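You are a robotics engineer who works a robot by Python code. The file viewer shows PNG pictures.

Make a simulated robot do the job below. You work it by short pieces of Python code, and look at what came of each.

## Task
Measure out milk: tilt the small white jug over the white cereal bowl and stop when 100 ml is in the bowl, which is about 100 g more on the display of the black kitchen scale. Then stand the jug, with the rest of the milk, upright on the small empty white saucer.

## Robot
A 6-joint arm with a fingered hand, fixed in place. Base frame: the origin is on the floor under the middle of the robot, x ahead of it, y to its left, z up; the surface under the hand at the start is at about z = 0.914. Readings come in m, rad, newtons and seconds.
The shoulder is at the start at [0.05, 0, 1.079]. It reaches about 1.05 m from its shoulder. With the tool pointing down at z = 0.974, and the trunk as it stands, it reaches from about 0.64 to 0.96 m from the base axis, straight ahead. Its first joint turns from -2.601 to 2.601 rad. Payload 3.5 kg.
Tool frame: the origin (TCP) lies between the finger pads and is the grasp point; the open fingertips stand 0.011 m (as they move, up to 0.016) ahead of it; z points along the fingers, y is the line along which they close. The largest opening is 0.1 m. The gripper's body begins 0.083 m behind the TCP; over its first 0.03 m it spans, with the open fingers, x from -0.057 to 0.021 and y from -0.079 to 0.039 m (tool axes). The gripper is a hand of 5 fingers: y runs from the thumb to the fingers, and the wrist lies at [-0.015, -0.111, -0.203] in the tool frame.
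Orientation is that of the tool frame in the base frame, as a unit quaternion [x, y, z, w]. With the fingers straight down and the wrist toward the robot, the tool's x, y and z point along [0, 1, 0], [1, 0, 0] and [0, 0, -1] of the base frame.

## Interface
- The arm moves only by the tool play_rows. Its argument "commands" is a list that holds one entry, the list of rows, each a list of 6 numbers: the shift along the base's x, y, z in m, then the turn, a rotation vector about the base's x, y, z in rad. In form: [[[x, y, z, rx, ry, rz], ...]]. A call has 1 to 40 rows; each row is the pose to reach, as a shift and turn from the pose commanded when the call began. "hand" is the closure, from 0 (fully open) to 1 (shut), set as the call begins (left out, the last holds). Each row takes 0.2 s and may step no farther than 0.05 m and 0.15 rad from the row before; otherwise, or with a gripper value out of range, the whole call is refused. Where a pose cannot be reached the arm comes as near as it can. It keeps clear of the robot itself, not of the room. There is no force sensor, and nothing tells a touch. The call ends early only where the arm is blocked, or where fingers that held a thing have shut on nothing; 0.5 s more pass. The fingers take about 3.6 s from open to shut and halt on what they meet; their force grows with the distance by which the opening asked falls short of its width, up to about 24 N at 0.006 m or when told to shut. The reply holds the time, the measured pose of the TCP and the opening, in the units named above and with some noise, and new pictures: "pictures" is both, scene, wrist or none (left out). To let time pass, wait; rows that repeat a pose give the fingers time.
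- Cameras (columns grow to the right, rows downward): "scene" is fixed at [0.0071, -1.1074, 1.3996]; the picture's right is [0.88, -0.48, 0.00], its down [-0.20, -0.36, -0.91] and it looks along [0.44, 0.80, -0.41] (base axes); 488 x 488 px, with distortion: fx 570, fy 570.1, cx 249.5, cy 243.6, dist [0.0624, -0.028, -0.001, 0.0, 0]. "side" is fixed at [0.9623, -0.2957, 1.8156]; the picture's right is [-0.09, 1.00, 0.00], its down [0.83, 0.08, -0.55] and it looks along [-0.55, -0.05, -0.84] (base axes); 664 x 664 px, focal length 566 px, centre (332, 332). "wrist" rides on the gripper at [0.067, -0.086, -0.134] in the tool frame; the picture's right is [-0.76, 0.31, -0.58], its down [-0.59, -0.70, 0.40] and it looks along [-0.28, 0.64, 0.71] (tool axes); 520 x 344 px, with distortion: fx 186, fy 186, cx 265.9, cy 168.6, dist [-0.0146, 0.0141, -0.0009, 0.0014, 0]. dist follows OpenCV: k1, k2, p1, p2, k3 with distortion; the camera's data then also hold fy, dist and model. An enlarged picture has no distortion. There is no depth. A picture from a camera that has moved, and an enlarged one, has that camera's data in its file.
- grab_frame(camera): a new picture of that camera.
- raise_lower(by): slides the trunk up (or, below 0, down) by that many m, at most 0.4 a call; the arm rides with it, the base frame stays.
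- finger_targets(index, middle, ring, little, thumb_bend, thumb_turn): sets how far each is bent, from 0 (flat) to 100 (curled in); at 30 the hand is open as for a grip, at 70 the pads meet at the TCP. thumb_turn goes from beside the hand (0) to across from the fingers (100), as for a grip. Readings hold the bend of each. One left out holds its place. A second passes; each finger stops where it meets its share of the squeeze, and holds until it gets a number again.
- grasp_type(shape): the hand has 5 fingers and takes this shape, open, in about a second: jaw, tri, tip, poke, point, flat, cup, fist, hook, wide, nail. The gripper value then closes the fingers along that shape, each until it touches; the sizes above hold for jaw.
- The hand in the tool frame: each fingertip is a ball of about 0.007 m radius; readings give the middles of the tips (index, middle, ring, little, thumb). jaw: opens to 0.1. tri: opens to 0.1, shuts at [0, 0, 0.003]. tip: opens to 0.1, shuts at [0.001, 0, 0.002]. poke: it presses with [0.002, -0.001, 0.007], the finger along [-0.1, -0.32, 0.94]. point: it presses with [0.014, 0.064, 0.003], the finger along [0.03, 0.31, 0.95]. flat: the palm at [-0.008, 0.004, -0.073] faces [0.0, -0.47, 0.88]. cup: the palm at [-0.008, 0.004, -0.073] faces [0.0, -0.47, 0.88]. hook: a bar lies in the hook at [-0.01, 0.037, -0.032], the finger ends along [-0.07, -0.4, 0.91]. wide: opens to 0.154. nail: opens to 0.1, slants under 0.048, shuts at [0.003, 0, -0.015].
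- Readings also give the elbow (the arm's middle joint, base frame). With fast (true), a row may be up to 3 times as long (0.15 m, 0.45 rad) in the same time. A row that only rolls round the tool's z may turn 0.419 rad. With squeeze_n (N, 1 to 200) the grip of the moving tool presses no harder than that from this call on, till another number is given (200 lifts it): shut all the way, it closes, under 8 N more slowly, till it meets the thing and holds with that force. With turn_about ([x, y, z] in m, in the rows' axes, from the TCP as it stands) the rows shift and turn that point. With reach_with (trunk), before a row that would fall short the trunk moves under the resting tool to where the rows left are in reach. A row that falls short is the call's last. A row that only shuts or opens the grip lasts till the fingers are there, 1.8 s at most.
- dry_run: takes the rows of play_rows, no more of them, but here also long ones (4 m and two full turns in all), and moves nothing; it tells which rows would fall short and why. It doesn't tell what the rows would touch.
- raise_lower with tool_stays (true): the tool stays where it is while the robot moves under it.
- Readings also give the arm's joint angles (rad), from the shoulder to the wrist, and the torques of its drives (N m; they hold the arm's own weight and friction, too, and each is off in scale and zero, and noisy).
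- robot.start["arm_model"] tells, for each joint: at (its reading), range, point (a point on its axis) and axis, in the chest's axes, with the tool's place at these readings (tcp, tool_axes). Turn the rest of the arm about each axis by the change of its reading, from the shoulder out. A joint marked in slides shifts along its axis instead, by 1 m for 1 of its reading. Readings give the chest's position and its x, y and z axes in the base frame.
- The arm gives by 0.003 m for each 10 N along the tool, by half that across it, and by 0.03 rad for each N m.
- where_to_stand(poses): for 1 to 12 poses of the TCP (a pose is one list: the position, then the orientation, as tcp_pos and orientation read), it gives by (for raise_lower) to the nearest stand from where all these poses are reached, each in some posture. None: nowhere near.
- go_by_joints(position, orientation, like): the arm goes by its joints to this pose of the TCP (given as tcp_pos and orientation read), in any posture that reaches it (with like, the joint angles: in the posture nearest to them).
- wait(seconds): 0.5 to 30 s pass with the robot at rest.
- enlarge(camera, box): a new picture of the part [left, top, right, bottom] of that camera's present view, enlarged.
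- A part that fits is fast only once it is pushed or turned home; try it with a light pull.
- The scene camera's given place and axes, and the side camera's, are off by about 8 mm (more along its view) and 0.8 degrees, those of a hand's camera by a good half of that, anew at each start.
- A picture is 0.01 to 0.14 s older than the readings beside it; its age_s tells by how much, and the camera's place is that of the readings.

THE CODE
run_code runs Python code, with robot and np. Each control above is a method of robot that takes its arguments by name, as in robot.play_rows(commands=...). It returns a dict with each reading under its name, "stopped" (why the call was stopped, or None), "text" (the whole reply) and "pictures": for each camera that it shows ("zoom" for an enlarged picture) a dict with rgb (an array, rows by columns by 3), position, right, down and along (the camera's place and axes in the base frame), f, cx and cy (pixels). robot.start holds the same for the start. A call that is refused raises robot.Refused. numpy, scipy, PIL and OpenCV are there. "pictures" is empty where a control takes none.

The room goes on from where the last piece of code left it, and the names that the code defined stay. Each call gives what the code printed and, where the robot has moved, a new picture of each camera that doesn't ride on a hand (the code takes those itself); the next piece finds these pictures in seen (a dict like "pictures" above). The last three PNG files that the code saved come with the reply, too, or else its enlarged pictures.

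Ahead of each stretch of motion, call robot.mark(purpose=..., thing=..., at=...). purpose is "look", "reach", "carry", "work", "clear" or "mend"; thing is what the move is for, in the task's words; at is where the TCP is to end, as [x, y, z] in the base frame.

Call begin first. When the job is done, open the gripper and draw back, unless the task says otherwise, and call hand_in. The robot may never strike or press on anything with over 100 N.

Request:
begin()

```text
The code runs in /workdir/runs/start0.
t: 0.0
tcp_pos: [0.6983, -0.2658, 1.2408]
orientation: [0.708, 0.707, 0.0, 0.0]
opening: 0.1
shape: jaw
bend: [30.0, 30.0, 30.0, 30.0, 30.0, 98.0]
fingertips: [[0.0065, 0.0546, -0.0001], [-0.0109, 0.0575, 0.004], [-0.0276, 0.0572, 0.0001], [-0.0432, 0.0529, -0.021], [0.0002, -0.058, 0.0032]]
joint angles: [0.483, 2.112, 0.0, 0.227, 0.283, -1.525, -0.41]
joint torques: [0.11, 15.55, -0.43, 15.63, 0.21, 0.78, 0.01]
elbow: [0.5113, -0.2417, 1.3892]
trunk travel left (down, up): [-0.574, 0.136]
chest position: [-0.0011, 0.0016, 1.0776]
chest axes: [[1.0, 0.0, 0.0006], [0.0, 1.0, 0.0], [-0.0006, 0.0, 1.0]]
at 0 s; pictures: scene, side
```

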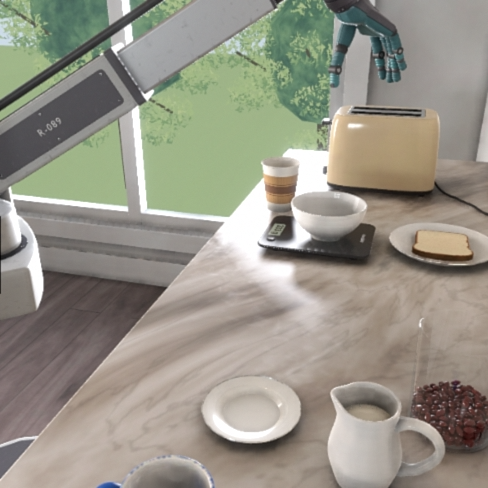

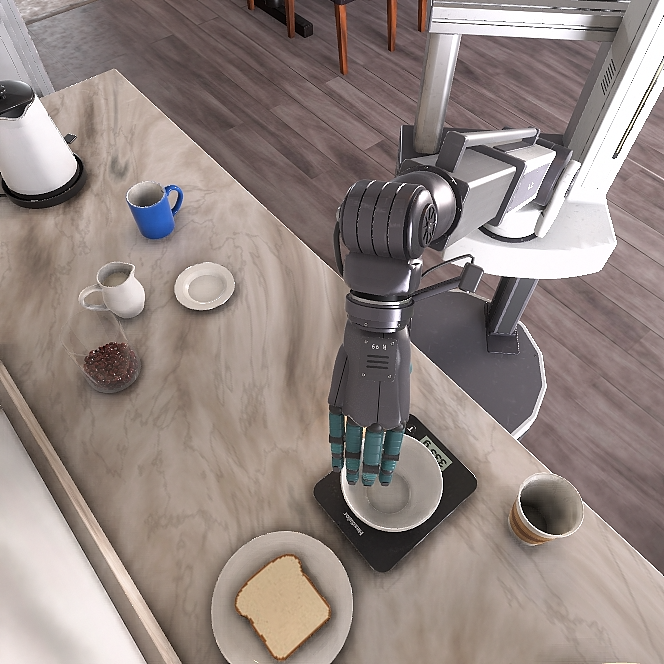

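```python
from PIL import Image
import json
print({k:v for k,v in robot.start.items() if k not in('pictures','text')})
for k,p in robot.start['pictures'].items():
    print(k,{a:b for a,b in p.items() if a!='rgb'})
Z={}
def zoom(name,cam,box):
    r=robot.enlarge(camera=cam,box=box)
    p=r['pictures']['zoom']; Z[name]=p
    Image.fromarray(p['rgb']).save(name+'.png')
    print(name,p['rgb'].shape,{a:b for a,b in p.items() if a!='rgb'})
    return p
zoom('jug_sc','scene',[310,358,450,488])
zoom('jug_si','side',[60,240,170,350])
zoom('scale_si','side',[310,400,490,580])
```

```text
{'stopped': None, 't': 0.0, 'tcp_pos': [0.6983, -0.2658, 1.2408], 'orientation': [0.708, 0.707, 0.0, 0.0], 'opening': 0.1, 'shape': 'jaw', 'bend': [30.0, 30.0, 30.0, 30.0, 30.0, 98.0], 'fingertips': [[0.0065, 0.0546, -0.0001], [-0.0109, 0.0575, 0.004], [-0.0276, 0.0572, 0.0001], [-0.0432, 0.0529, -0.021], [0.0002, -0.058, 0.0032]], 'joint angles': [0.483, 2.112, 0.0, 0.227, 0.283, -1.525, -0.41], 'joint torques': [0.11, 15.55, -0.43, 15.63, 0.21, 0.78, 0.01], 'elbow': [0.5113, -0.2417, 1.3892], 'trunk travel left (down, up)': [-0.574, 0.136], 'chest position': [-0.0011, 0.0016, 1.0776], 'chest axes': [[1.0, 0.0, 0.0006], [0.0, 1.0, 0.0], [-0.0006, 0.0, 1.0]], 'arm_model': {'at': [0.48276, 2.11132, 0.0, 0.22777, 0.28327, -1.52455, -0.4098], 'range': [[-2.56563, 2.56563], [0.66323, 2.40855], [0.0, 0.0], [0.0, 0.33161], [-2.86234, 2.86234], [-2.00713, 2.00713], [-3.00197, 3.00197]], 'point': [[0.0506, 0.0, -0.1297], [0.0507, 0.0, 0.0003], [0.3242, -0.1433, 0.1853], [0.5124, -0.242, 0.3127], [0.5124, -0.242, 0.3127], [0.5884, -0.2818, 0.3641], [0.6275, -0.2818, 0.3122]], 'axis': [[-0.0006, 0.0, -1.0], [-0.4642, -0.8857, 0.0003], [0.0, 0.0, 0.0], [0.7598, -0.3981, 0.5141], [0.7598, -0.3981, 0.5141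], [-0.3185, -0.9172, -0.2395], [0.6013, -0.0001, -0.799]], 'slides': [False, False, False, True, False, False, False], 'tcp': [0.6995, -0.2668, 0.1611], 'tool_axes': [[0.0001, 1.0, 0.0], [1.0, -0.0001, -0.0006], [-0.0006, 0.0, -1.0]]}}
scene {'position': array([ 0.0071, -1.1074,  1.3996]), 'right': array([ 0.8753, -0.4835,  0.    ]), 'down': array([-0.2006, -0.3631, -0.9099]), 'along': array([ 0.44  ,  0.7965, -0.4148]), 'f': 570.0, 'cx': 249.5, 'cy': 243.6, 'fy': 570.1, 'dist': array([ 0.0624, -0.028 , -0.001 ,  0.    ,  0.    ]), 'model': 'radial', 'age_s': 0.098}
wrist {'position': array([ 0.6127, -0.2004,  1.3745]), 'right': array([ 0.3052, -0.7571,  0.5776]), 'down': array([-0.7031, -0.5882, -0.3996]), 'along': array([ 0.6422, -0.2841, -0.7119]), 'f': 186.0, 'cx': 265.9, 'cy': 168.6, 'fy': 186.0, 'dist': array([-0.0146,  0.0141, -0.0009,  0.0014,  0.    ]), 'model': 'radial', 'age_s': 0.115}
side {'position': array([ 0.9623, -0.2957,  1.8156]), 'right': array([-0.0908,  0.9959,  0.    ]), 'down': array([ 0.8324,  0.0759, -0.5489]), 'along': array([-0.5466, -0.0498, -0.8359]), 'f': 566.5, 'cx': 332.0, 'cy': 332.0, 'age_s': 0.121}
jug_sc (488, 488, 3) {'position': array([ 0.0071, -1.1074,  1.3996]), 'right': array([ 0.8753, -0.4835,  0.    ]), 'down': array([-0.2006, -0.3631, -0.9099]), 'along': array([ 0.44  ,  0.7965, -0.4148]), 'f': 2003.8, 'cx': -210.7, 'cy': -379.7, 'age_s': 0.098}
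jug_si (664, 664, 3) {'position': array([ 0.9623, -0.2957,  1.8156]), 'right': array([-0.0908,  0.9959,  0.    ]), 'down': array([ 0.8324,  0.0759, -0.5489]), 'along': array([-0.5466, -0.0498, -0.8359]), 'f': 3419.7, 'cx': 1641.9, 'cy': 555.3, 'age_s': 0.121}
scale_si (664, 664, 3) {'position': array([ 0.9623, -0.2957,  1.8156]), 'right': array([-0.0908,  0.9959,  0.    ]), 'down': array([ 0.8324,  0.0759, -0.5489]), 'along': array([-0.5466, -0.0498, -0.8359]), 'f': 2089.8, 'cx': 81.2, 'cy': -250.8, 'age_s': 0.121}
at 0 s; pictures: jug_sc.png, jug_si.png, scale_si.png
```

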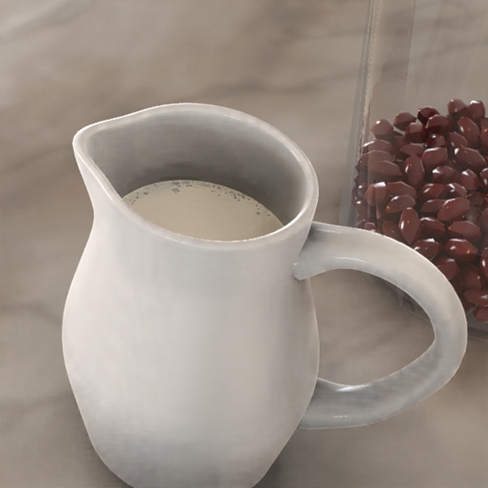

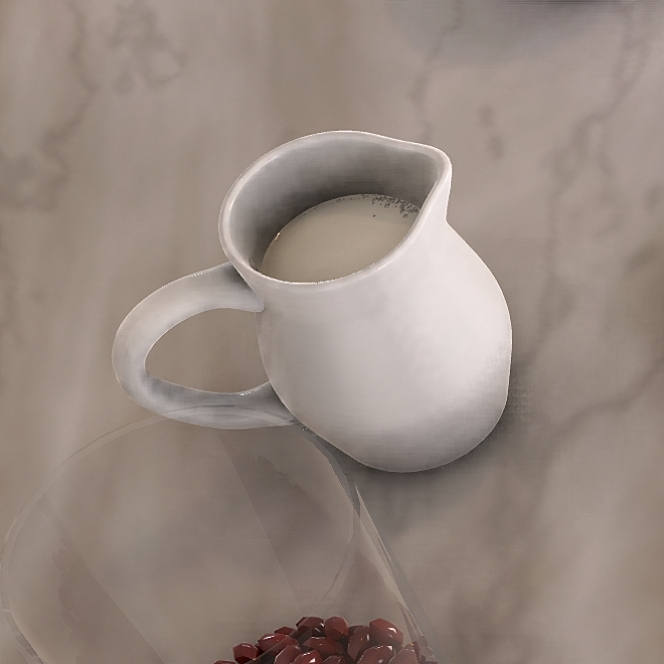

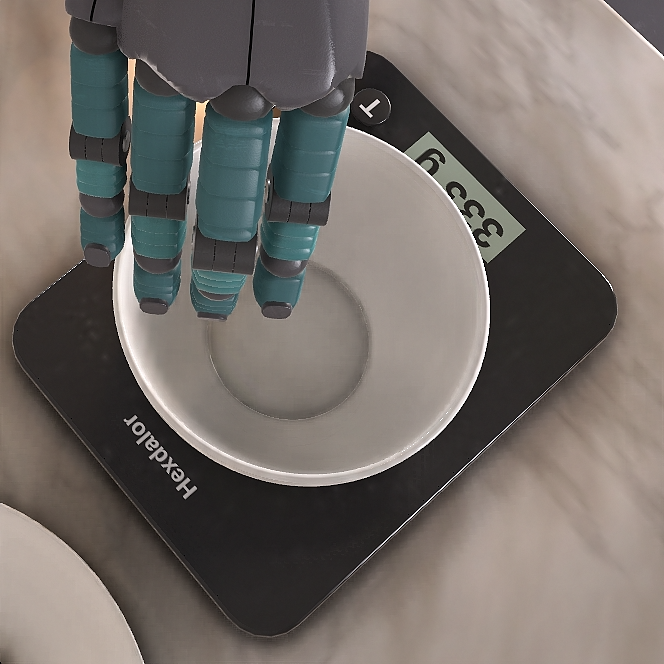

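```python
zoom('disp_sc','scene',[255,210,305,260])
zoom('bowl_sc','scene',[250,150,390,290])
r=robot.grab_frame(camera='wrist'); p=r['pictures']['wrist']; Z['w0']=p
Image.fromarray(p['rgb']).resize((1040,688),Image.LANCZOS).save('w0.png')
```

```text
disp_sc (488, 488, 3) {'position': array([ 0.0071, -1.1074,  1.3996]), 'right': array([ 0.8753, -0.4835,  0.    ]), 'down': array([-0.2006, -0.3631, -0.9099]), 'along': array([ 0.44  ,  0.7965, -0.4148]), 'f': 5562.4, 'cx': -53.6, 'cy': 327.9, 'age_s': 0.098}
bowl_sc (488, 488, 3) {'position': array([ 0.0071, -1.1074,  1.3996]), 'right': array([ 0.8753, -0.4835,  0.    ]), 'down': array([-0.2006, -0.3631, -0.9099]), 'along': array([ 0.44  ,  0.7965, -0.4148]), 'f': 1990.9, 'cx': -1.4, 'cy': 326.0, 'age_s': 0.098}
at 0 s; pictures: disp_sc.png, bowl_sc.png, w0.png
```

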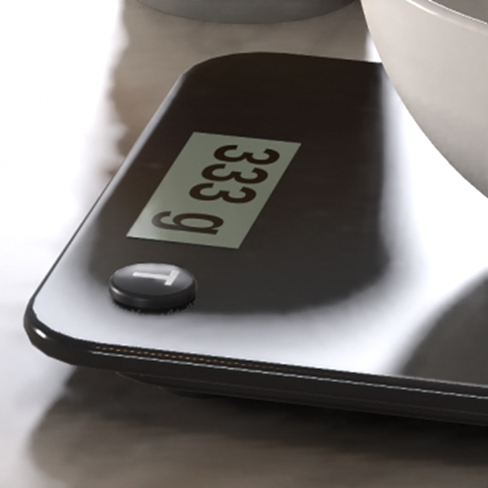

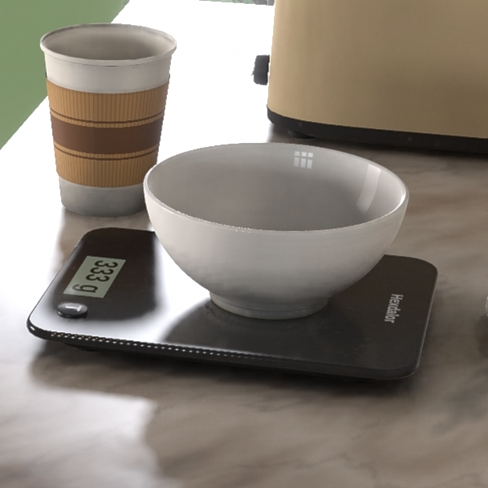

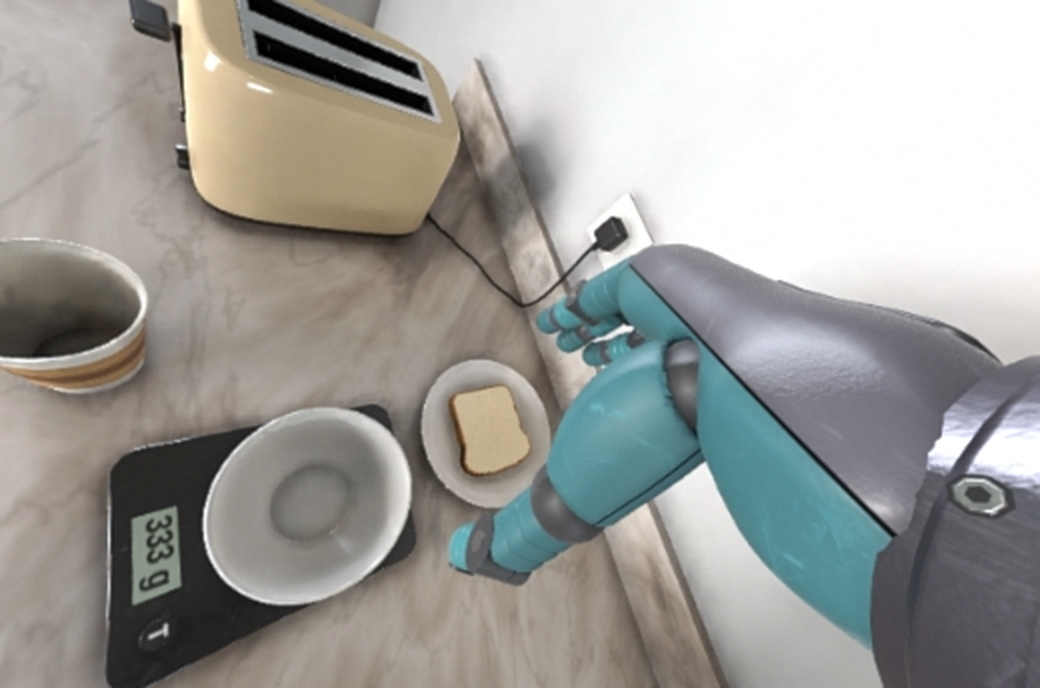

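```python
zoom('sau_sc','scene',[190,350,310,470])
zoom('sau_si','side',[160,240,250,330])
zoom('grp_si','side',[20,165,260,405])
```

```text
sau_sc (488, 488, 3) {'position': array([ 0.0071, -1.1074,  1.3996]), 'right': array([ 0.8753, -0.4835,  0.    ]), 'down': array([-0.2006, -0.3631, -0.9099]), 'along': array([ 0.44  ,  0.7965, -0.4148]), 'f': 2324.6, 'cx': 241.9, 'cy': -430.5, 'age_s': 0.098}
sau_si (664, 664, 3) {'position': array([ 0.9623, -0.2957,  1.8156]), 'right': array([-0.0908,  0.9959,  0.    ]), 'down': array([ 0.8324,  0.0759, -0.5489]), 'along': array([-0.5466, -0.0498, -0.8359]), 'f': 4179.7, 'cx': 1269.0, 'cy': 678.8, 'age_s': 0.121}
grp_si (664, 664, 3) {'position': array([ 0.9623, -0.2957,  1.8156]), 'right': array([-0.0908,  0.9959,  0.    ]), 'down': array([ 0.8324,  0.0759, -0.5489]), 'along': array([-0.5466, -0.0498, -0.8359]), 'f': 1567.4, 'cx': 863.2, 'cy': 462.0, 'age_s': 0.121}
at 0 s; pictures: sau_sc.png, sau_si.png, grp_si.png
```

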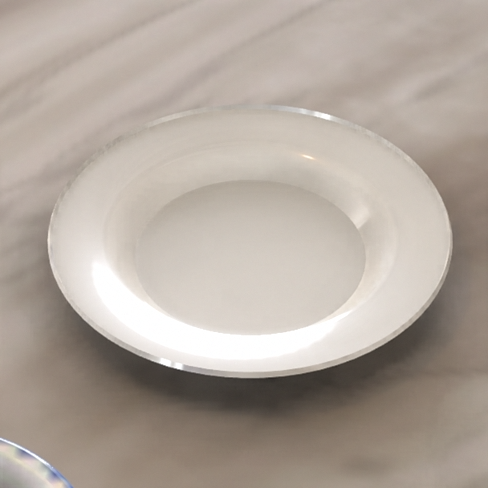

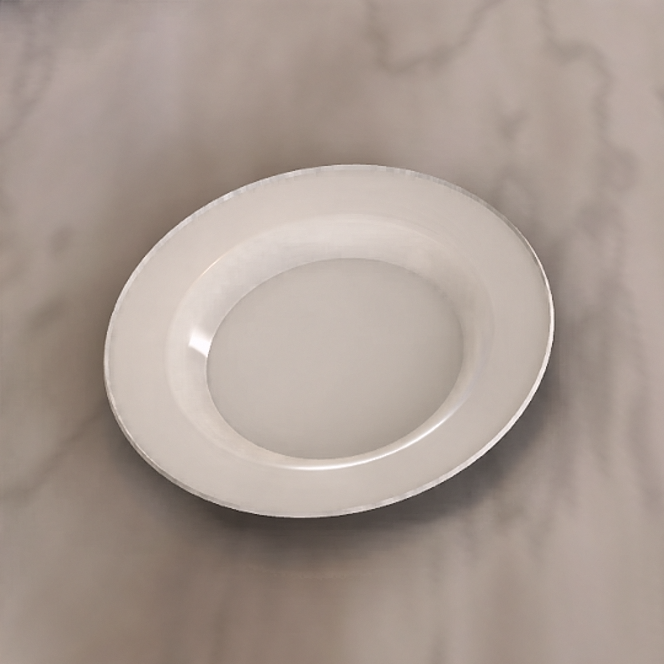

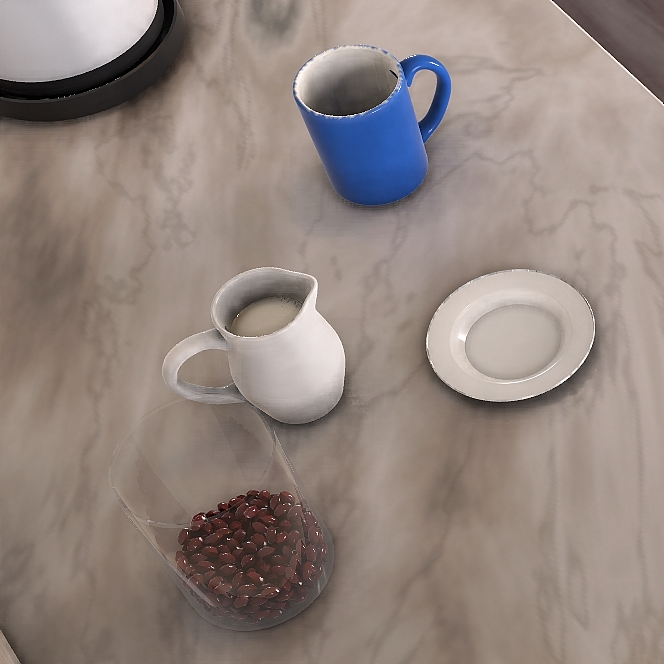

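```python
import cv2
from scipy.spatial.transform import Rotation as R
from scipy.optimize import least_squares
np.set_printoptions(precision=4,suppress=True,linewidth=150)
Z['scene']=robot.start['pictures']['scene'];Z['side']=robot.start['pictures']['side']
def ray(p,u,v):
    if isinstance(p,str):p=Z[p]
    if 'dist' in p:
        K=np.array([[p['f'],0,p['cx']],[0,p.get('fy',p['f']),p['cy']],[0,0,1]])
        x,y=cv2.undistortPoints(np.array([[[u,v]]],float),K,np.array(p['dist'],float))[0,0]
    else: x=(u-p['cx'])/p['f'];y=(v-p['cy'])/p['f']
    d=p['along']+x*p['right']+y*p['down']
    return np.array(p['position']),d/np.linalg.norm(d)
def proj(p,X):
    if isinstance(p,str):p=Z[p]
    X=np.atleast_2d(X)-p['position']
    c=np.stack([X@p['right'],X@p['down'],X@p['along']],1)
    K=np.array([[p['f'],0,p['cx']],[0,p.get('fy',p['f']),p['cy']],[0,0,1]])
    return cv2.projectPoints(c,np.zeros(3),np.zeros(3),K,np.array(p.get('dist',np.zeros(5)),float))[0][:,0]
def onz(p,u,v,z):
    o,d=ray(p,u,v);return o+d*(z-o[2])/d[2]
def tri(*obs):
    A=np.zeros((3,3));b=np.zeros(3);rs=[ray(*o) for o in obs]
    for o,d in rs:
        M=np.eye(3)-np.outer(d,d);A+=M;b+=M@o
    X=np.linalg.solve(A,b)
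    return X,[round(float(np.linalg.norm(np.cross(X-o,d))),4) for o,d in rs]
print('spout',tri(('jug_sc',75,139),('jug_si',447,153)))
print('rim back',tri(('jug_sc',314,207),('jug_si',233,261)))
print('saucer floor',tri(('sau_sc',251,257),('sau_si',335,358)))
print('saucer rim',tri(('sau_sc',250,240),('sau_si',329,340)))
print('T',tri(('disp_sc',153,279),('scale_si',371,105),('w0',157/2,634/2)))
print('T',tri(('disp_sc',153,279),('scale_si',371,105)))
print('disp c',tri(('disp_sc',193,132),('scale_si',525,230),('w0',132/2,519/2)))
print('disp c2',tri(('disp_sc',126,237),('scale_si',428,132),('w0',133/2,604/2)))
print('handle far',tri(('jug_sc',466,335),('jug_si',115,370)))
print('thumb',tri(('scene',334,80),('w0',466/2,548/2)))
T=np.array(robot.start['tcp_pos']);Rm=R.from_quat(robot.start['orientation'])
tips=T+Rm.apply(robot.start['fingertips'])
print(tips);print(proj('scene',tips));print(proj('scale_si',tips));print(proj('w0',tips)*2)
zoom('hand_sc','scene',[310,0,420,110]);
```

```text
spout (array([ 0.3183, -0.7231,  1.005 ]), [0.0001, 0.0001])
rim back (array([ 0.3633, -0.7777,  1.0017]), [0.0006, 0.0006])
saucer floor (array([ 0.2849, -0.6134,  0.9065]), [0.0016, 0.0016])
saucer rim (array([ 0.2843, -0.6138,  0.9137]), [0.0016, 0.0016])
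T (array([ 0.5571, -0.1985,  0.9255]), [0.0018, 0.0049, 0.0058])
T (array([ 0.5608, -0.1976,  0.925 ]), [0.0016, 0.0016])
disp c (array([ 0.6096, -0.1289,  0.9225]), [0.002, 0.0048, 0.0055])
disp c2 (array([ 0.5669, -0.1718,  0.9227]), [0.0017, 0.0048, 0.0054])
handle far (array([ 0.388 , -0.8169,  0.9745]), [0.0013, 0.0013])
thumb (array([ 0.6396, -0.2649,  1.2406]), [0.0034, 0.0034])
[[ 0.7529 -0.2594  1.2409]
 [ 0.7558 -0.2768  1.2368]
 [ 0.7555 -0.2935  1.2407]
 [ 0.7511 -0.3091  1.2618]
 [ 0.6403 -0.2655  1.2376]]
[[380.0198  75.1598]
 [387.3174  78.5512]
 [393.6492  77.5312]
 [399.16    66.4676]
 [332.5849  82.4689]]
[[275.6721 256.3344]
 [213.0679 265.6736]
 [155.1118 254.6837]
 [102.327  208.2824]
 [269.6224 -87.0786]]
[[550.7387 317.8421]
 [570.418  336.053 ]
 [595.9003 350.8599]
 [642.3338 358.7725]
 [472.8438 540.935 ]]
hand_sc (488, 488, 3) {'position': array([ 0.0071, -1.1074,  1.3996]), 'right': array([ 0.8753, -0.4835,  0.    ]), 'down': array([-0.2006, -0.3631, -0.9099]), 'along': array([ 0.44  ,  0.7965, -0.4148]), 'f': 2547.6, 'cx': -267.5, 'cy': 1077.3, 'age_s': 0.098}
at 0 s; pictures: hand_sc.png
```

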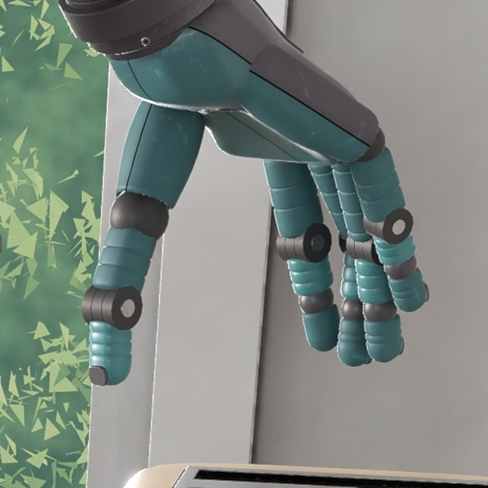

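```python
zoom('hand_si','side',[320,415,410,505])
zoom('hand_w','wrist',[210,130,380,300])
zoom('disp_w','wrist',[40,190,220,344]);
```

```text
hand_si (664, 664, 3) {'position': array([ 0.9623, -0.2957,  1.8156]), 'right': array([-0.0908,  0.9959,  0.    ]), 'down': array([ 0.8324,  0.0759, -0.5489]), 'along': array([-0.5466, -0.0498, -0.8359]), 'f': 4179.7, 'cx': 88.5, 'cy': -612.4, 'age_s': 0.121}
hand_w (347, 520, 3) {'position': array([ 0.6127, -0.2004,  1.3745]), 'right': array([ 0.3052, -0.7571,  0.5776]), 'down': array([-0.7031, -0.5882, -0.3996]), 'along': array([ 0.6422, -0.2841, -0.7119]), 'f': 377.1, 'cx': 201.2, 'cy': 78.3, 'age_s': 0.115}
disp_w (347, 520, 3) {'position': array([ 0.6127, -0.2004,  1.3745]), 'right': array([ 0.3052, -0.7571,  0.5776]), 'down': array([-0.7031, -0.5882, -0.3996]), 'along': array([ 0.6422, -0.2841, -0.7119]), 'f': 416.8, 'cx': 563.6, 'cy': -48.2, 'age_s': 0.115}
at 0 s; pictures: hand_si.png, hand_w.png, disp_w.png
```

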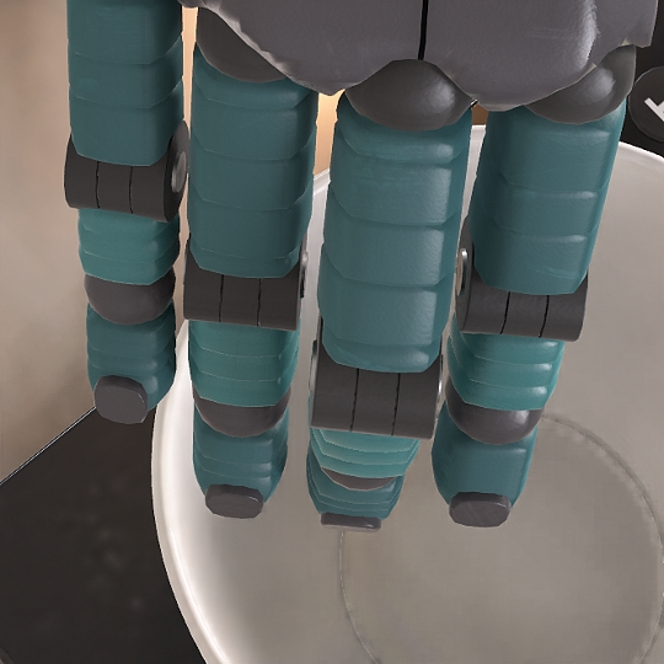

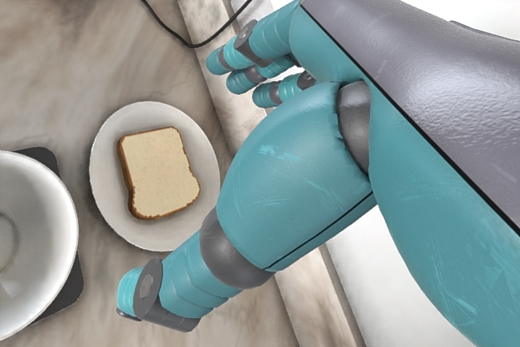

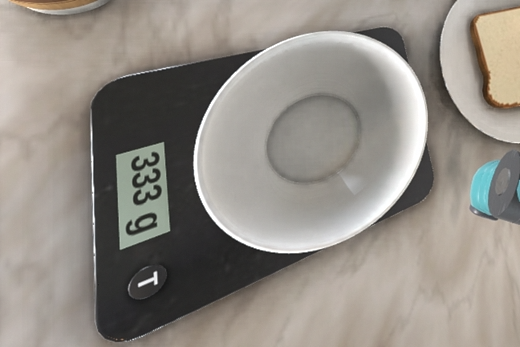

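```python
from scipy.ndimage import map_coordinates, gaussian_filter
def edgepts(name,a,b,n=8,w=5):
    im=gaussian_filter(Z[name]['rgb'].astype(float),(0.7,0.7,0))
    a=np.array(a,float);b=np.array(b,float);t=(b-a)/np.linalg.norm(b-a);nn=np.array([-t[1],t[0]])
    out=[]
    for s in np.linspace(0,1,n):
        c=a+(b-a)*s; ks=np.arange(-w,w+.01,.2)
        pr=0
        for o in(-2,-1,0,1,2):
            P=c+o*t+ks[:,None]*nn
            pr=pr+np.stack([map_coordinates(im[...,ch],[P[:,1],P[:,0]],order=1) for ch in range(3)],1)
        g=gaussian_filter(np.linalg.norm(np.gradient(pr,axis=0),axis=1),2)
        out.append(c+ks[np.argmax(g)]*nn)
    return np.array(out)
e_sc=edgepts('scene',(15,468),(200,254))
e_si=np.vstack([edgepts('side',(130,82),(325,262),5),edgepts('side',(560,478),(650,561),3)])
print(e_sc,e_si)
print([onz('scene',*q,.914)[:2] for q in e_sc]);print([onz('side',*q,.914)[:2] for q in e_si])
RAW={k:dict(v) for k,v in Z.items()}
def camof(p):
    if np.allclose(p['position'],RAW['scene']['position']):return 0
    if np.allclose(p['position'],RAW['side']['position']):return 1
    return 2
def corr(p,c):
    q=dict(p);k=camof(p);d=c[6*k:6*k+6]
    A=np.stack([p['right'],p['down'],p['along']],1)
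    B=A@R.from_rotvec(d[3:]).as_matrix()
    q['position']=p['position']+A@d[:3];q['right'],q['down'],q['along']=B.T
    return q
pts=[[('jug_sc',75,139),('jug_si',447,153)],
 [('disp_sc',153,279),('scale_si',371,105),('disp_w',147,282)],
 [('disp_sc',193,132),('scale_si',525,230),('disp_w',116,154.5)],
 [('disp_sc',126,237),('scale_si',428,132),('disp_w',120,250)],
 [('disp_sc',301,143),('disp_w',164,142)],
 [('disp_sc',238,248),('disp_w',170,233)]]
known=[(tips[4],'hand_sc',111,366),(tips[0],'hand_sc',322,334),(tips[1],'hand_sc',355,349),(tips[2],'hand_sc',384,345),(tips[3],'hand_sc',410,296),
 (tips[0],'hand_si',477,476),(tips[1],'hand_si',353,488),(tips[2],'hand_si',238,466),(tips[3],'hand_si',130,372),
 (tips[4],'hand_w',135,289),(tips[0],'hand_w',219,62),(tips[1],'hand_w',239,82),(tips[2],'hand_w',264,96)]
circ={'sau':([.284,-.614,.925,.06],[('sau_sc',[(48,243),(452,243),(250,105),(250,378),(170,365),(100,150),(400,150)]),('sau_si',[(104,365),(554,315),(355,164),(305,517),(200,207),(500,437)])]),
 'sauf':([.284,-.614,.918,.035],[('sau_sc',[(137,258),(366,256),(250,180),(250,335)]),('sau_si',[(206,372),(464,343),(350,258),(322,459)])]),
 'bowl':([.645,-.215,.99,.07],[('bowl_sc',[(144,183),(409,194),(275,142.5),(280,236)]),('scale_si',[(113,295),(490,310),(310,487),(405,153),(275,118)]),('disp_w',[(193.5,160),(428.5,120),(330,31),(282,253.5)])])}
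def res(x):
    c=x[:18];C={k:corr(v,c) for k,v in RAW.items()};r=[]
    for k,s in enumerate((1,1,.55)):
        r+=list(c[6*k:6*k+3]/(np.array([.005,.005,.009])*s))+list(c[6*k+3:6*k+6]/(.009*s))
    i=18
    def e(X,n,u,v,sig):
        d=(X-C[n]['position'])@C[n]['along'];return list((proj(C[n],X)[0]-[u,v])*d/C[n]['f']/sig)
    for o in pts:
        X=x[i:i+3];i+=3
        for n,u,v in o:r+=e(X,n,u,v,.0007)
    for X,n,u,v in known:r+=e(X,n,u,v,.0015)
    for k,(x0,ob) in circ.items():
        q=x[i:i+4];i+=4
        for n,L in ob:
            for u,v in L:r.append((np.linalg.norm(onz(C[n],u,v,q[2])[:2]-q[:2])-q[3])/.001)
    a,d,z=x[i:i+3]
    for n,L in(('scene',e_sc),('side',e_si)):
        for u,v in L:r.append((onz(C[n],u,v,z)[:2]@[np.cos(a),np.sin(a)]-d)/.003)
    r.append((z-.913)/.002)
    r.append((x[18+3*len(pts)+4+2]-.918)/.002)
    return np.array(r)
x0=np.concatenate([np.zeros(18)]+[tri(*o)[0] for o in pts]+[v[0] for v in circ.values()]+[[-.7,.5,.914]])
s=least_squares(res,x0,x_scale=.01)
print(s.cost,len(s.fun));print(s.x[:18].reshape(3,6));print(s.x[18:36].reshape(-1,3));print(s.x[36:48].reshape(-1,4),s.x[48:]);print(np.round(s.fun,1))
```

```text
[[ 11.2175 464.7301]
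 [ 37.646  434.1586]
 [ 64.5285 403.9796]
 [ 91.2597 373.6698]
 [117.8396 343.2291]
 [144.2681 312.6577]
 [170.9993 282.3479]
 [197.5792 251.9072]] [[130.      82.    ]
 [178.6143 127.147 ]
 [227.5    172.    ]
 [276.25   217.    ]
 [324.7287 262.2939]
 [561.3559 476.5298]
 [604.1865 520.3821]
 [649.1865 561.8821]]
[array([ 0.0092, -0.5617]), array([ 0.0428, -0.5276]), array([ 0.0818, -0.4894]), array([ 0.1269, -0.4448]), array([ 0.1798, -0.3919]), array([ 0.2427, -0.3286]), array([ 0.3189, -0.2532]), array([ 0.4125, -0.1599])]
[array([-0.3765, -0.9615]), array([-0.2018, -0.7864]), array([-0.0506, -0.6333]), array([ 0.0829, -0.4988]), array([ 0.2021, -0.3801]), array([0.6196, 0.0487]), array([0.6848, 0.1062]), array([0.7412, 0.163 ])]
8.45566408467239 126
[[-0.0027 -0.003   0.0059 -0.0002 -0.0009 -0.0005]
 [-0.0003 -0.0063 -0.0027  0.0057 -0.0004 -0.0009]
 [ 0.0011 -0.0014 -0.0006  0.0023 -0.0004 -0.0047]]
[[ 0.3108 -0.7248  1.0148]
 [ 0.5527 -0.1998  0.9314]
 [ 0.6051 -0.1302  0.9284]
 [ 0.5621 -0.1734  0.9286]
 [ 0.6223 -0.1475  0.9287]
 [ 0.5785 -0.1915  0.9296]]
[[ 0.2783 -0.6152  0.9274  0.0607]
 [ 0.2787 -0.6152  0.9181  0.0347]
 [ 0.6671 -0.2343  0.9972  0.0761]] [-0.7828  0.3988  0.9135]
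[-0.5 -0.6  0.7 -0.  -0.1 -0.1 -0.1 -1.3 -0.3  0.6 -0.  -0.1  0.4 -0.5 -0.1  0.5 -0.1 -1.  -0.6 -0.2 -0.5  0.4 -0.3 -0.1  0.1  0.3  0.2  0.2  0.3
 -0.   0.3  0.1  0.   0.4 -0.   0.   0.  -0.1  0.1 -0.1  0.2  0.  -0.1  0.  -0.3 -0.   0.2 -0.1  0.6 -0.3  0.4 -0.   0.3  0.   0.  -0.  -0.4  0.1
  0.2 -0.8  0.1 -0.2  0.1 -0.2  0.3  0.   0.5  0.2 -0.2  0.1 -0.2 -0.5  0.  -0.1  0.2 -0.1 -0.1  0.1 -0.4 -0.1 -0.1 -0.2 -0.  -0.1  0.4  0.5  0.
  0.  -0.1 -0.3 -0.4  0.3  0.3  0.1  0.1 -0.6 -0.3  0.7  0.8 -0.5  0.2  0.3  0.4 -0.1 -0.3  0.2 -0.7 -0.1 -0.4 -0.5 -0.3 -0.2 -0.1 -0.2  0.1  0.2
  0.2  0.4  0.2  0.2  0.6 -1.3  0.6  0.6  0.3  0.1]
at 0 s; pictures: none, as the robot has not moved
```

```python
CC=s.x[:18].copy()
for k in RAW: Z[k]=corr(RAW[k],CC)
def zoom(name,cam,box,save=True):
    p=robot.enlarge(camera=cam,box=[int(b) for b in box])['pictures']['zoom'];RAW[name]=p;Z[name]=corr(p,CC)
    if save:Image.fromarray(p['rgb']).save(name+'.png')
    return Z[name]
def grab(name,cam,save=True,sc=1):
    r=robot.grab_frame(camera=cam);p=r['pictures'][cam];RAW[name]=p;Z[name]=corr(p,CC)
    if save:Image.fromarray(cv2.resize(p['rgb'],None,fx=sc,fy=sc,interpolation=cv2.INTER_CUBIC)).save(name+'.png')
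    return r
sil={'jug_sc':[(93,215),(88,243),(75,280),(65,310),(62,335),(65,365),(75,400),(88,437),(100,460),(115,477),(310,285),(316,320),(319,350),(317,380),(305,412),(293,432),(275,462),(255,486)],
'jug_si':[(257,320),(259,350),(268,378),(283,403),(305,428),(340,452),(370,466),(410,472),(450,463),(485,440),(505,408),(510,370),(512,335),(506,302),(490,272),(468,245),(448,220)]}
kn=np.linspace(0,.09,10);hs=np.linspace(0,.088,177)
from scipy.interpolate import CubicSpline
def rs(x):
    r=CubicSpline(kn,x[2:])(hs);o_=[]
    for n,L in sil.items():
        for u,v in L:
            o,d=ray(n,u,v);P=o+d*((.914+hs-o[2])/d[2])[:,None]
            o_.append(np.min(np.linalg.norm(P[:,:2]-x[:2],axis=1)-r)/.0005)
    return np.r_[o_,np.diff(x[2:],2)/.003]
sj=least_squares(rs,np.r_[.337,-.757,.028,.033,.037,.04,.041,.04,.037,.034,.032,.032],x_scale=.01)
print(sj.x,sj.cost)
print('spout',tri(('jug_sc',75,139),('jug_si',447,153)))
print('rim back',tri(('jug_sc',314,207),('jug_si',233,261)))
print('handle far',tri(('jug_sc',466,335),('jug_si',115,370)))
print('handle root',tri(('jug_sc',296,272),('jug_si',232,264)))
for z in(.985,.99,.995,.98):
    P=np.array([onz('jug_sc',*q,z) for q in[(123,198),(150,184),(190,180),(240,192),(282,224)]]+[onz('jug_si',*q,z) for q in[(262,270),(277,235),(320,204),(370,194),(418,208)]])
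    print('milk',z,np.linalg.norm(P[:,:2]-sj.x[:2],axis=1))
for z in(1.008,1.011,1.014):
    P=np.array([onz('jug_sc',*q,z) for q in[(190,103),(260,120),(318,190),(290,235),(220,251),(160,238)]]+[onz('jug_si',*q,z) for q in[(219,225),(260,158),(340,130),(300,291),(380,272)]])
    print('rim',z,np.linalg.norm(P[:,:2]-sj.x[:2],axis=1))
print('mug rim',tri(('scene',168,482),('grp_si',348,80)))
print('jar base',[onz('grp_si',*q,.916) for q in[(250,631),(334,550),(300,612),(195,610)]])
for z in(1.02,1.04,1.06):print('jar rim',[onz('grp_si',*q,z) for q in[(110,470),(190,398),(275,440),(180,527)]])
zoom('jar_sc','scene',[338,305,488,455]);
im=Z['jug_si']['rgb'].copy();im2=Z['jug_sc']['rgb'].copy()
a=np.linspace(0,2*np.pi,60)
for h,r in zip(kn,sj.x[2:]):
    P=np.c_[sj.x[0]+r*np.cos(a),sj.x[1]+r*np.sin(a),.914+h+0*a]
    cv2.polylines(im,[proj('jug_si',P).astype(np.int32)],True,(255,0,0));cv2.polylines(im2,[proj('jug_sc',P).astype(np.int32)],True,(255,0,0))
Image.fromarray(np.hstack([im,cv2.resize(im2,(664,664))])).save('ov.png')
```

```text
[ 0.3352 -0.7561  0.0277  0.0316  0.0345  0.0373  0.0377  0.036   0.0332  0.0322  0.0314  0.0304] 3.4149344724330746
spout (array([ 0.3108, -0.7248,  1.0149]), [0.0004, 0.0004])
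rim back (array([ 0.3554, -0.7786,  1.0115]), [0.0002, 0.0002])
handle far (array([ 0.3801, -0.817 ,  0.9848]), [0.0004, 0.0004])
handle root (array([ 0.3455, -0.786 ,  0.9976]), [0.0009, 0.0009])
milk 0.985 [0.0308 0.0323 0.033  0.0327 0.0305 0.0282 0.0299 0.0305 0.0301 0.0289]
milk 0.99 [0.0272 0.0272 0.027  0.0269 0.0268 0.026  0.0259 0.0257 0.026  0.0269]
milk 0.995 [0.0246 0.0225 0.021  0.0213 0.0241 0.0245 0.0222 0.0209 0.0222 0.0257]
milk 0.98 [0.035  0.0377 0.0391 0.0385 0.0348 0.031  0.0341 0.0353 0.0344 0.0314]
rim 1.008 [0.0412 0.0401 0.033  0.0271 0.024  0.0248 0.0334 0.037  0.0371 0.0268 0.0274]
rim 1.011 [0.0373 0.0364 0.0319 0.0287 0.0274 0.028  0.032  0.0341 0.0343 0.029  0.0301]
rim 1.014 [0.0334 0.0327 0.0312 0.0306 0.0308 0.0312 0.0308 0.0313 0.0317 0.0313 0.0328]
mug rim (array([ 0.1215, -0.7541,  1.0149]), [0.0012, 0.0012])
jar base [array([ 0.5264, -0.7345,  0.916 ]), array([ 0.462 , -0.6972,  0.916 ]), array([ 0.5098, -0.7063,  0.916 ]), array([ 0.5147, -0.7749,  0.916 ])]
jar rim [array([ 0.4762, -0.8034,  1.02  ]), array([ 0.4187, -0.7725,  1.02  ]), array([ 0.4452, -0.7095,  1.02  ]), array([ 0.5119, -0.7472,  1.02  ])]
jar rim [array([ 0.4882, -0.7907,  1.04  ]), array([ 0.4322, -0.7606,  1.04  ]), array([ 0.458 , -0.6992,  1.04  ]), array([ 0.5231, -0.7359,  1.04  ])]
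jar rim [array([ 0.5002, -0.7781,  1.06  ]), array([ 0.4457, -0.7487,  1.06  ]), array([ 0.4708, -0.6889,  1.06  ]), array([ 0.5342, -0.7247,  1.06  ])]
at 0 s; pictures: jar_sc.png, ov.png
```

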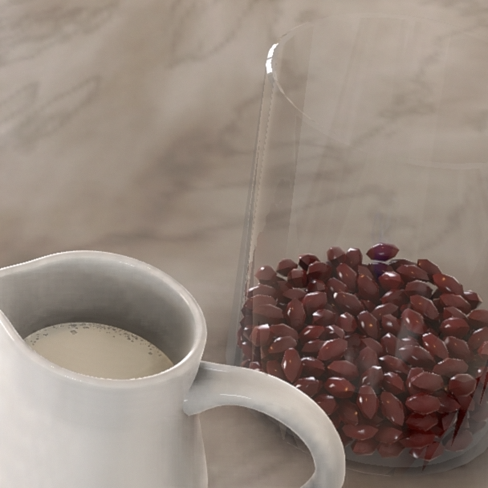

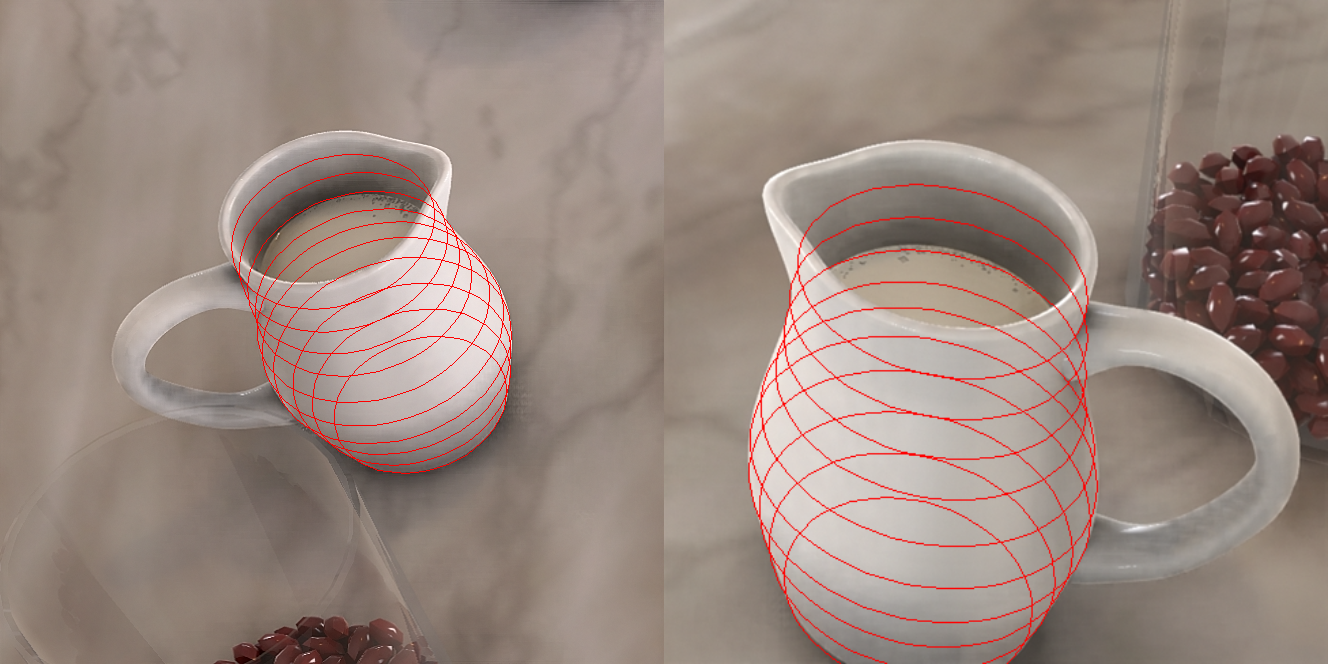

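```python
T0=T.copy();R0=Rm
def ontoolx(n,u,v,x,T=T0,Rr=R0):
    o,d=ray(n,u,v);o=Rr.inv().apply(o-T);d=Rr.inv().apply(d);return o+d*(x-o[0])/d[0]
for nm,u,v,x in[('th tip',111,366,0),('th ip',112,305,0),('th mcp',139,213,0),('th mcp in',168,213,0),('th in',185,180,0),('th in2',201,145,0),('th base in',205,120,0),('th base',170,110,0),('ix tip',322,334,.006),('ix dip',316,298,.008),('ix pip',304,243,.01),('ix base',288,160,.012),('ix base in',264,163,.012),('palm edge',230,152,-.03),('palm edge2',320,164,-.04)]:
    print(nm,ontoolx('hand_sc',u,v,x))
for nm,o in[('th mcp',[('hand_sc',139,213),('hand_w',240,250)]),('th ip',[('hand_sc',112,305),('hand_w',170,297)]),('ix pip',[('hand_sc',304,243),('hand_si',522,285)]),('ix dip',[('hand_sc',316,298),('hand_si',494,397)]),('ring dip',[('hand_sc',379,305),('hand_si',241,392)]),('lit pip',[('hand_sc',390,225),('hand_si',125,170)]),('mid dip',[('hand_sc',355,308),('hand_si',360,445)])]:
    X,e=tri(*o);print(nm,R0.inv().apply(X-T0),e)
JUG=np.array([.3352,-.7561,.914]);PH0=np.radians(127)
def Rgrip(ph,lean=0,roll=0):
    s_=np.array([np.cos(ph),np.sin(ph),0]);x=-s_;z=np.array([0,0,-1.]);y=np.cross(z,x)
    return R.from_matrix(np.stack([x,y,z],1))*R.from_euler('y',-lean)*R.from_euler('x',roll)
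WR=np.array([-.015,-.111,-.203]);SH=np.array([.05,0,1.079])
for lean in(0,10,20,30):
    Rg=Rgrip(PH0,np.radians(lean));P=JUG+[0,0,.04];w=P+Rg.apply(WR)
    print(lean,w,np.linalg.norm(w-SH),robot.where_to_stand(poses=[list(P)+list(Rg.as_quat())])['text'])
```

```text
th tip [ 0.     -0.0592  0.0035]
th ip [ 0.     -0.0605 -0.02  ]
th mcp [-0.     -0.0501 -0.0538]
th mcp in [ 0.     -0.036  -0.0531]
th in [ 0.     -0.0288 -0.065 ]
th in2 [ 0.     -0.0222 -0.0776]
th base in [ 0.     -0.0211 -0.0867]
th base [ 0.     -0.0384 -0.0909]
ix tip [ 0.006   0.0534 -0.0002]
ix dip [ 0.008   0.0501 -0.0147]
ix pip [ 0.01    0.0428 -0.0367]
ix base [ 0.012   0.0323 -0.0691]
ix base in [ 0.012   0.02   -0.0685]
palm edge [-0.03   -0.0321 -0.0776]
palm edge2 [-0.04    0.0039 -0.0726]
th mcp [ 0.0026 -0.0488 -0.0531] [0.0007, 0.0007]
th ip [ 0.     -0.0602 -0.02  ] [0.0002, 0.0002]
ix pip [ 0.0089  0.0416 -0.0369] [0.0001, 0.0001]
ix dip [ 0.0073  0.0495 -0.0148] [0.0, 0.0]
ring dip [-0.0279  0.0523 -0.0159] [0.0002, 0.0002]
lit pip [-0.0465  0.0356 -0.0495] [0.0005, 0.0005]
mid dip [-0.0103  0.0565 -0.0121] [0.0009, 0.0009]
0 [ 0.4148 -0.6773  1.157 ] 0.7732655561097223 by: 0.0
10 [ 0.4362 -0.7057  1.1565] 0.8081370841413178 by: None
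20 [ 0.4571 -0.7335  1.1499] 0.8419054505760502 by: None
30 [ 0.4771 -0.76    1.1373] 0.8737301311964383 by: None
at 0 s; pictures: scene, side
```

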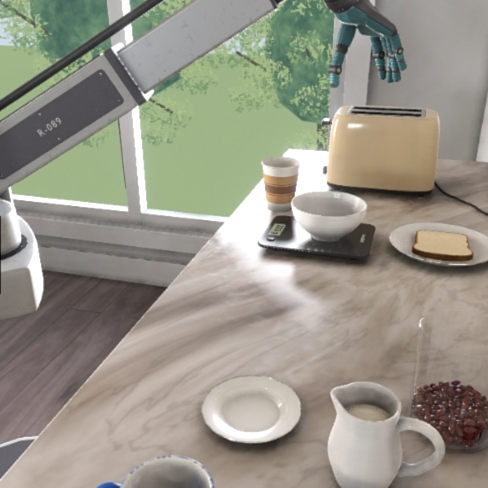

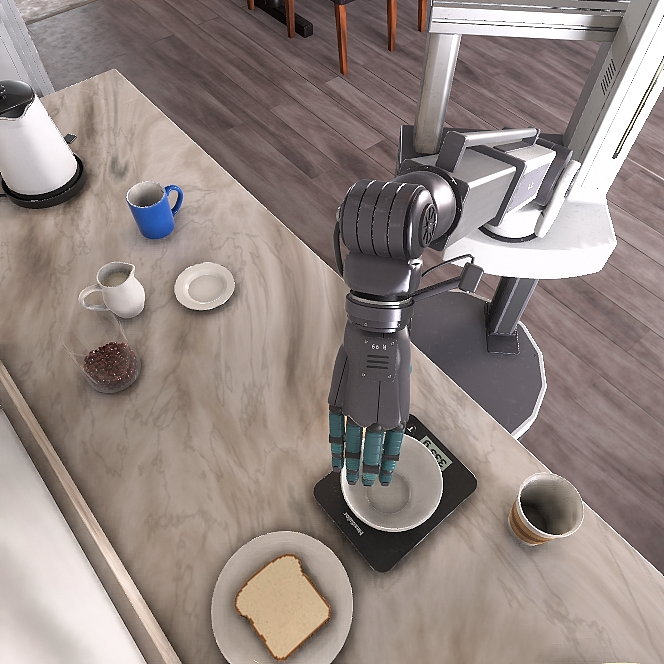

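```python
PH=np.array([0,.01,.02,.03,.037,.045,.05,.06,.07,.076,.087,.1]);PR=np.array([.0277,.0316,.0345,.0373,.038,.037,.036,.0335,.0316,.0308,.030,.031])
g=np.arange(-.04,.0401,.001);gz=np.arange(.0065,.1,.001)
GX,GY,GZ=np.meshgrid(g,g,gz,indexing='ij')
ang=np.arctan2(GY,GX);sp=.009*np.clip((GZ-.08)/.02,0,1)**1.5*np.exp(-(ang/.4)**2)
ins=np.hypot(GX,GY)<np.interp(GZ,PH,PR)-.004+sp
vx,vz=GX[ins],GZ[ins];V0=(vz<.076).sum()/1000;print('V0',V0,len(vx)/1000)
def held(th,rl=.037):
    t=np.radians(th);return ((-vx*np.sin(t)+vz*np.cos(t))<(-rl*np.sin(t)+.1*np.cos(t))).sum()/1000
for th in range(30,86,5):print(th,round(V0-held(th),1),round(V0-held(th,.027),1))
AM=robot.start['arm_model'];CH=np.array(robot.start['chest position'])
def fk(q):
    P=np.array(AM['tcp']);Rr=R.from_matrix(np.array(AM['tool_axes']).T)
    for i in range(6,-1,-1):
        d=q[i]-AM['at'][i];ax=np.array(AM['axis'][i]);pt=np.array(AM['point'][i])
        if AM['slides'][i]:P=P+ax*d
        else:
            r=R.from_rotvec(ax*d);P=pt+r.apply(P-pt);Rr=r*Rr
    return P+CH+[0,0,.0015],Rr
def ik(P,Rr,q0):
    def f(q):
        p,r=fk(q);return np.r_[p-P,.2*(r*Rr.inv()).as_rotvec(),q[2]]
    return least_squares(f,q0).x
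ROLL=np.radians(7)
Rg=Rgrip(PH0,0,ROLL);print('down in tool',Rg.inv().apply([0,0,-1]))
ROLL=ROLL if Rg.inv().apply([0,0,-1])[1]>0 else -ROLL
Rg=Rgrip(PH0,0,ROLL);S0=np.array([np.cos(PH0),np.sin(PH0),0])
Pg=JUG+[0,0,.076]-.004*S0
def Rjug(ph,th):return R.from_euler('z',ph)*R.from_euler('y',th)
J2T_R=Rjug(PH0,0).inv()*Rg;J2T_P=Rjug(PH0,0).inv().apply(Pg-JUG)
LIP=np.array([.039,0,.1]);BOWL=np.array([.6671,-.2343,.9972])
q=np.array(robot.start['joint angles'])
from scipy.spatial.transform import Slerp
sl=Slerp([0,1],R.concatenate([R0,Rg]))
for t in np.linspace(0,1,6):
    q=ik(T0+(Pg+[0,0,.06]-T0)*t,sl(t),q);print(q)
q=ik(Pg,Rg,q);print('grasp',q);qg=q.copy()
print('cup',tri(('bowl_sc',108,43),('side',550,505)))
for ph in(150,165,180):
    q=qg.copy()
    for th in(0,20,40,60,75,85):
        Rj=Rjug(np.radians(ph),np.radians(th));lip=BOWL+[0,0,np.interp(th,[0,40,75],[.12,.07,.025])]
        Pj=lip-Rj.apply(LIP);P=Pj+Rj.apply(J2T_P);Rr=Rj*J2T_R;q=ik(P,Rr,q);print(ph,th,q,P+Rr.apply(WR))
```

```text
V0 206.576 260.836
30 -5.7 -19.6
35 6.0 -11.7
40 20.4 -2.1
45 38.8 10.4
50 60.8 26.6
55 86.2 46.5
60 113.9 70.1
65 140.2 96.4
70 163.4 122.3
75 182.9 146.5
80 197.6 168.0
85 205.9 186.3
down in tool [-0.      0.1219  0.9925]
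[ 0.4836  2.112   0.      0.228   0.2832 -1.5245 -0.4092]
[ 0.6135  2.0874  0.      0.184   0.089  -1.4636 -0.0859]
[ 0.74    2.0369 -0.      0.1706 -0.1121 -1.4444  0.2522]
[ 0.864   1.9652  0.      0.1897 -0.2961 -1.4739  0.6013]
[ 0.9868  1.8839 -0.      0.241  -0.4375 -1.5557  0.9513]
[ 1.1087  1.805   0.      0.3209 -0.517  -1.683   1.296 ]
grasp [ 1.1086  1.731   0.      0.3092 -0.5141 -1.6186  1.3327]
cup (array([ 0.6917, -0.0115,  1.0211]), [0.0006, 0.0006])
150 0 [ 0.2512  1.8846 -0.      0.2629 -0.5516 -1.9765  1.6445] [ 0.7341 -0.1743  1.3082]
150 20 [ 0.2231  1.8759  0.      0.1934 -0.6052 -1.6862  1.8351] [ 0.676  -0.1408  1.2813]
150 40 [ 0.1915  1.8266  0.      0.1228 -0.7281 -1.3857  2.07  ] [ 0.6221 -0.1096  1.2315]
150 60 [ 0.161   1.723   0.      0.0624 -0.9657 -1.1011  2.4143] [ 0.5787 -0.0846  1.1612]
150 75 [ 0.1431  1.6092 -0.      0.0325 -1.263  -0.9493  2.7946] [ 0.5563 -0.0717  1.0987]
150 85 [ 0.1353  1.5463  0.      0.0224 -1.4946 -0.9135  3.0713] [ 0.5471 -0.0664  1.0667]
165 0 [ 0.2361  1.8935  0.      0.2429 -0.5487 -1.8612  1.4272] [ 0.7163 -0.159   1.3082]
165 20 [ 0.2333  1.8868  0.      0.1709 -0.5331 -1.5553  1.6111] [ 0.6515 -0.1417  1.2813]
165 40 [ 0.2301  1.8383 -0.      0.0969 -0.5841 -1.217   1.8244] [ 0.5913 -0.1256  1.2315]
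165 60 [ 0.2269  1.7317  0.      0.033  -0.768  -0.8584  2.1546] [ 0.5429 -0.1126  1.1612]
165 75 [ 0.225   1.6116 -0.      0.001  -1.1197 -0.6301  2.613 ] [ 0.518  -0.1059  1.0987]
165 85 [ 0.2242  1.5446 -0.     -0.0098 -1.4717 -0.564   3.0286] [ 0.5078 -0.1032  1.0667]
180 0 [ 0.2286  1.9039 -0.      0.2211 -0.5174 -1.7472  1.2087] [ 0.6951 -0.1489  1.3082]
180 20 [ 0.2541  1.8972 -0.      0.1509 -0.4257 -1.4402  1.368 ] [ 0.6281 -0.1489  1.2813]
180 40 [ 0.2832  1.8472 -0.      0.0787 -0.3759 -1.0836  1.5253] [ 0.5658 -0.1489  1.2315]
180 60 [ 0.3118  1.737  -0.      0.0165 -0.407  -0.6697  1.738 ] [ 0.5157 -0.1489  1.1612]
180 75 [ 0.3288  1.6129 -0.     -0.0144 -0.6565 -0.3391  2.114 ] [ 0.4898 -0.1489  1.0987]
180 85 [ 0.3363  1.5437 -0.     -0.0246 -1.3182 -0.1946  2.8554] [ 0.4793 -0.1489  1.0667]
at 0 s; pictures: none, as the robot has not moved
```

```python
CMD=[T0.copy(),R.from_quat([1,1,0,0])]
def rows_of(poses):
    return [[float(v) for v in np.r_[P-CMD[0],(Rr*CMD[1].inv()).as_rotvec()]] for P,Rr in poses]
def steps(poses):
    L=[tuple(CMD)]+list(poses)
    return max(np.linalg.norm(b[0]-a[0]) for a,b in zip(L,L[1:])),max((b[1]*a[1].inv()).magnitude() for a,b in zip(L,L[1:]))
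LAST={}
def play(poses,quiet=False,**kw):
    r=robot.play_rows(commands=[rows_of(poses)],**kw);LAST['r']=r
    if r['stopped']:
        print('STOPPED',r['text']);CMD[:]=[np.array(r['tcp_pos']),R.from_quat(r['orientation'])]
    else:
        CMD[:]=[poses[-1][0].copy(),poses[-1][1]]
        if not quiet:print(r['text']);print('err',np.array(r['tcp_pos'])-CMD[0],np.degrees((R.from_quat(r['orientation'])*CMD[1].inv()).as_rotvec()))
    return r
def ease(n,a=.25):
    t=(np.arange(n)+.5)/n;v=np.minimum(1,np.minimum(t,1-t)/a);v=np.sin(v*np.pi/2);return np.clip(np.cumsum(v)/v.sum(),0,1)
def bez(C,t):
    C=[np.array(c,float) for c in C]
    while len(C)>1:C=[a+(b-a)*t for a,b in zip(C,C[1:])]
    return C[0]
Pg=JUG+[0,0,.074]-.006*S0
Ppre=Pg+[0,0,.062]
sl=Slerp([0,1],R.concatenate([CMD[1],Rg]))
path=[(bez([T0,[.56,-.46,1.22],Ppre+[.012,.022,.12],Ppre],t),sl(min(1,t*1.04))) for t in ease(24)]
print(steps(path));print(np.array([p for p,_ in path])[-10:])
d=robot.dry_run(commands=[rows_of(path+[(Pg,Rg)])]);print(d['text'])
```

```text
(np.float64(0.041059713655854625), 0.13208444766279256)
[[ 0.4115 -0.6593  1.1514]
 [ 0.3945 -0.6825  1.1394]
 [ 0.3794 -0.7032  1.1264]
 [ 0.3663 -0.7213  1.1125]
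 [ 0.3555 -0.7363  1.0977]
 [ 0.3477 -0.7475  1.0831]
 [ 0.3427 -0.7547  1.0699]
 [ 0.3401 -0.7587  1.0593]
 [ 0.3391 -0.7604  1.0524]
 [ 0.3388 -0.7609  1.05  ]]
every row is in reach
fingertips at the last pose, as now bent (base frame): [[0.299, -0.799, 0.98], [0.288, -0.787, 0.976], [0.277, -0.774, 0.98], [0.269, -0.761, 1.001], [0.385, -0.727, 0.991]]
at 0 s; pictures: scene, side
```

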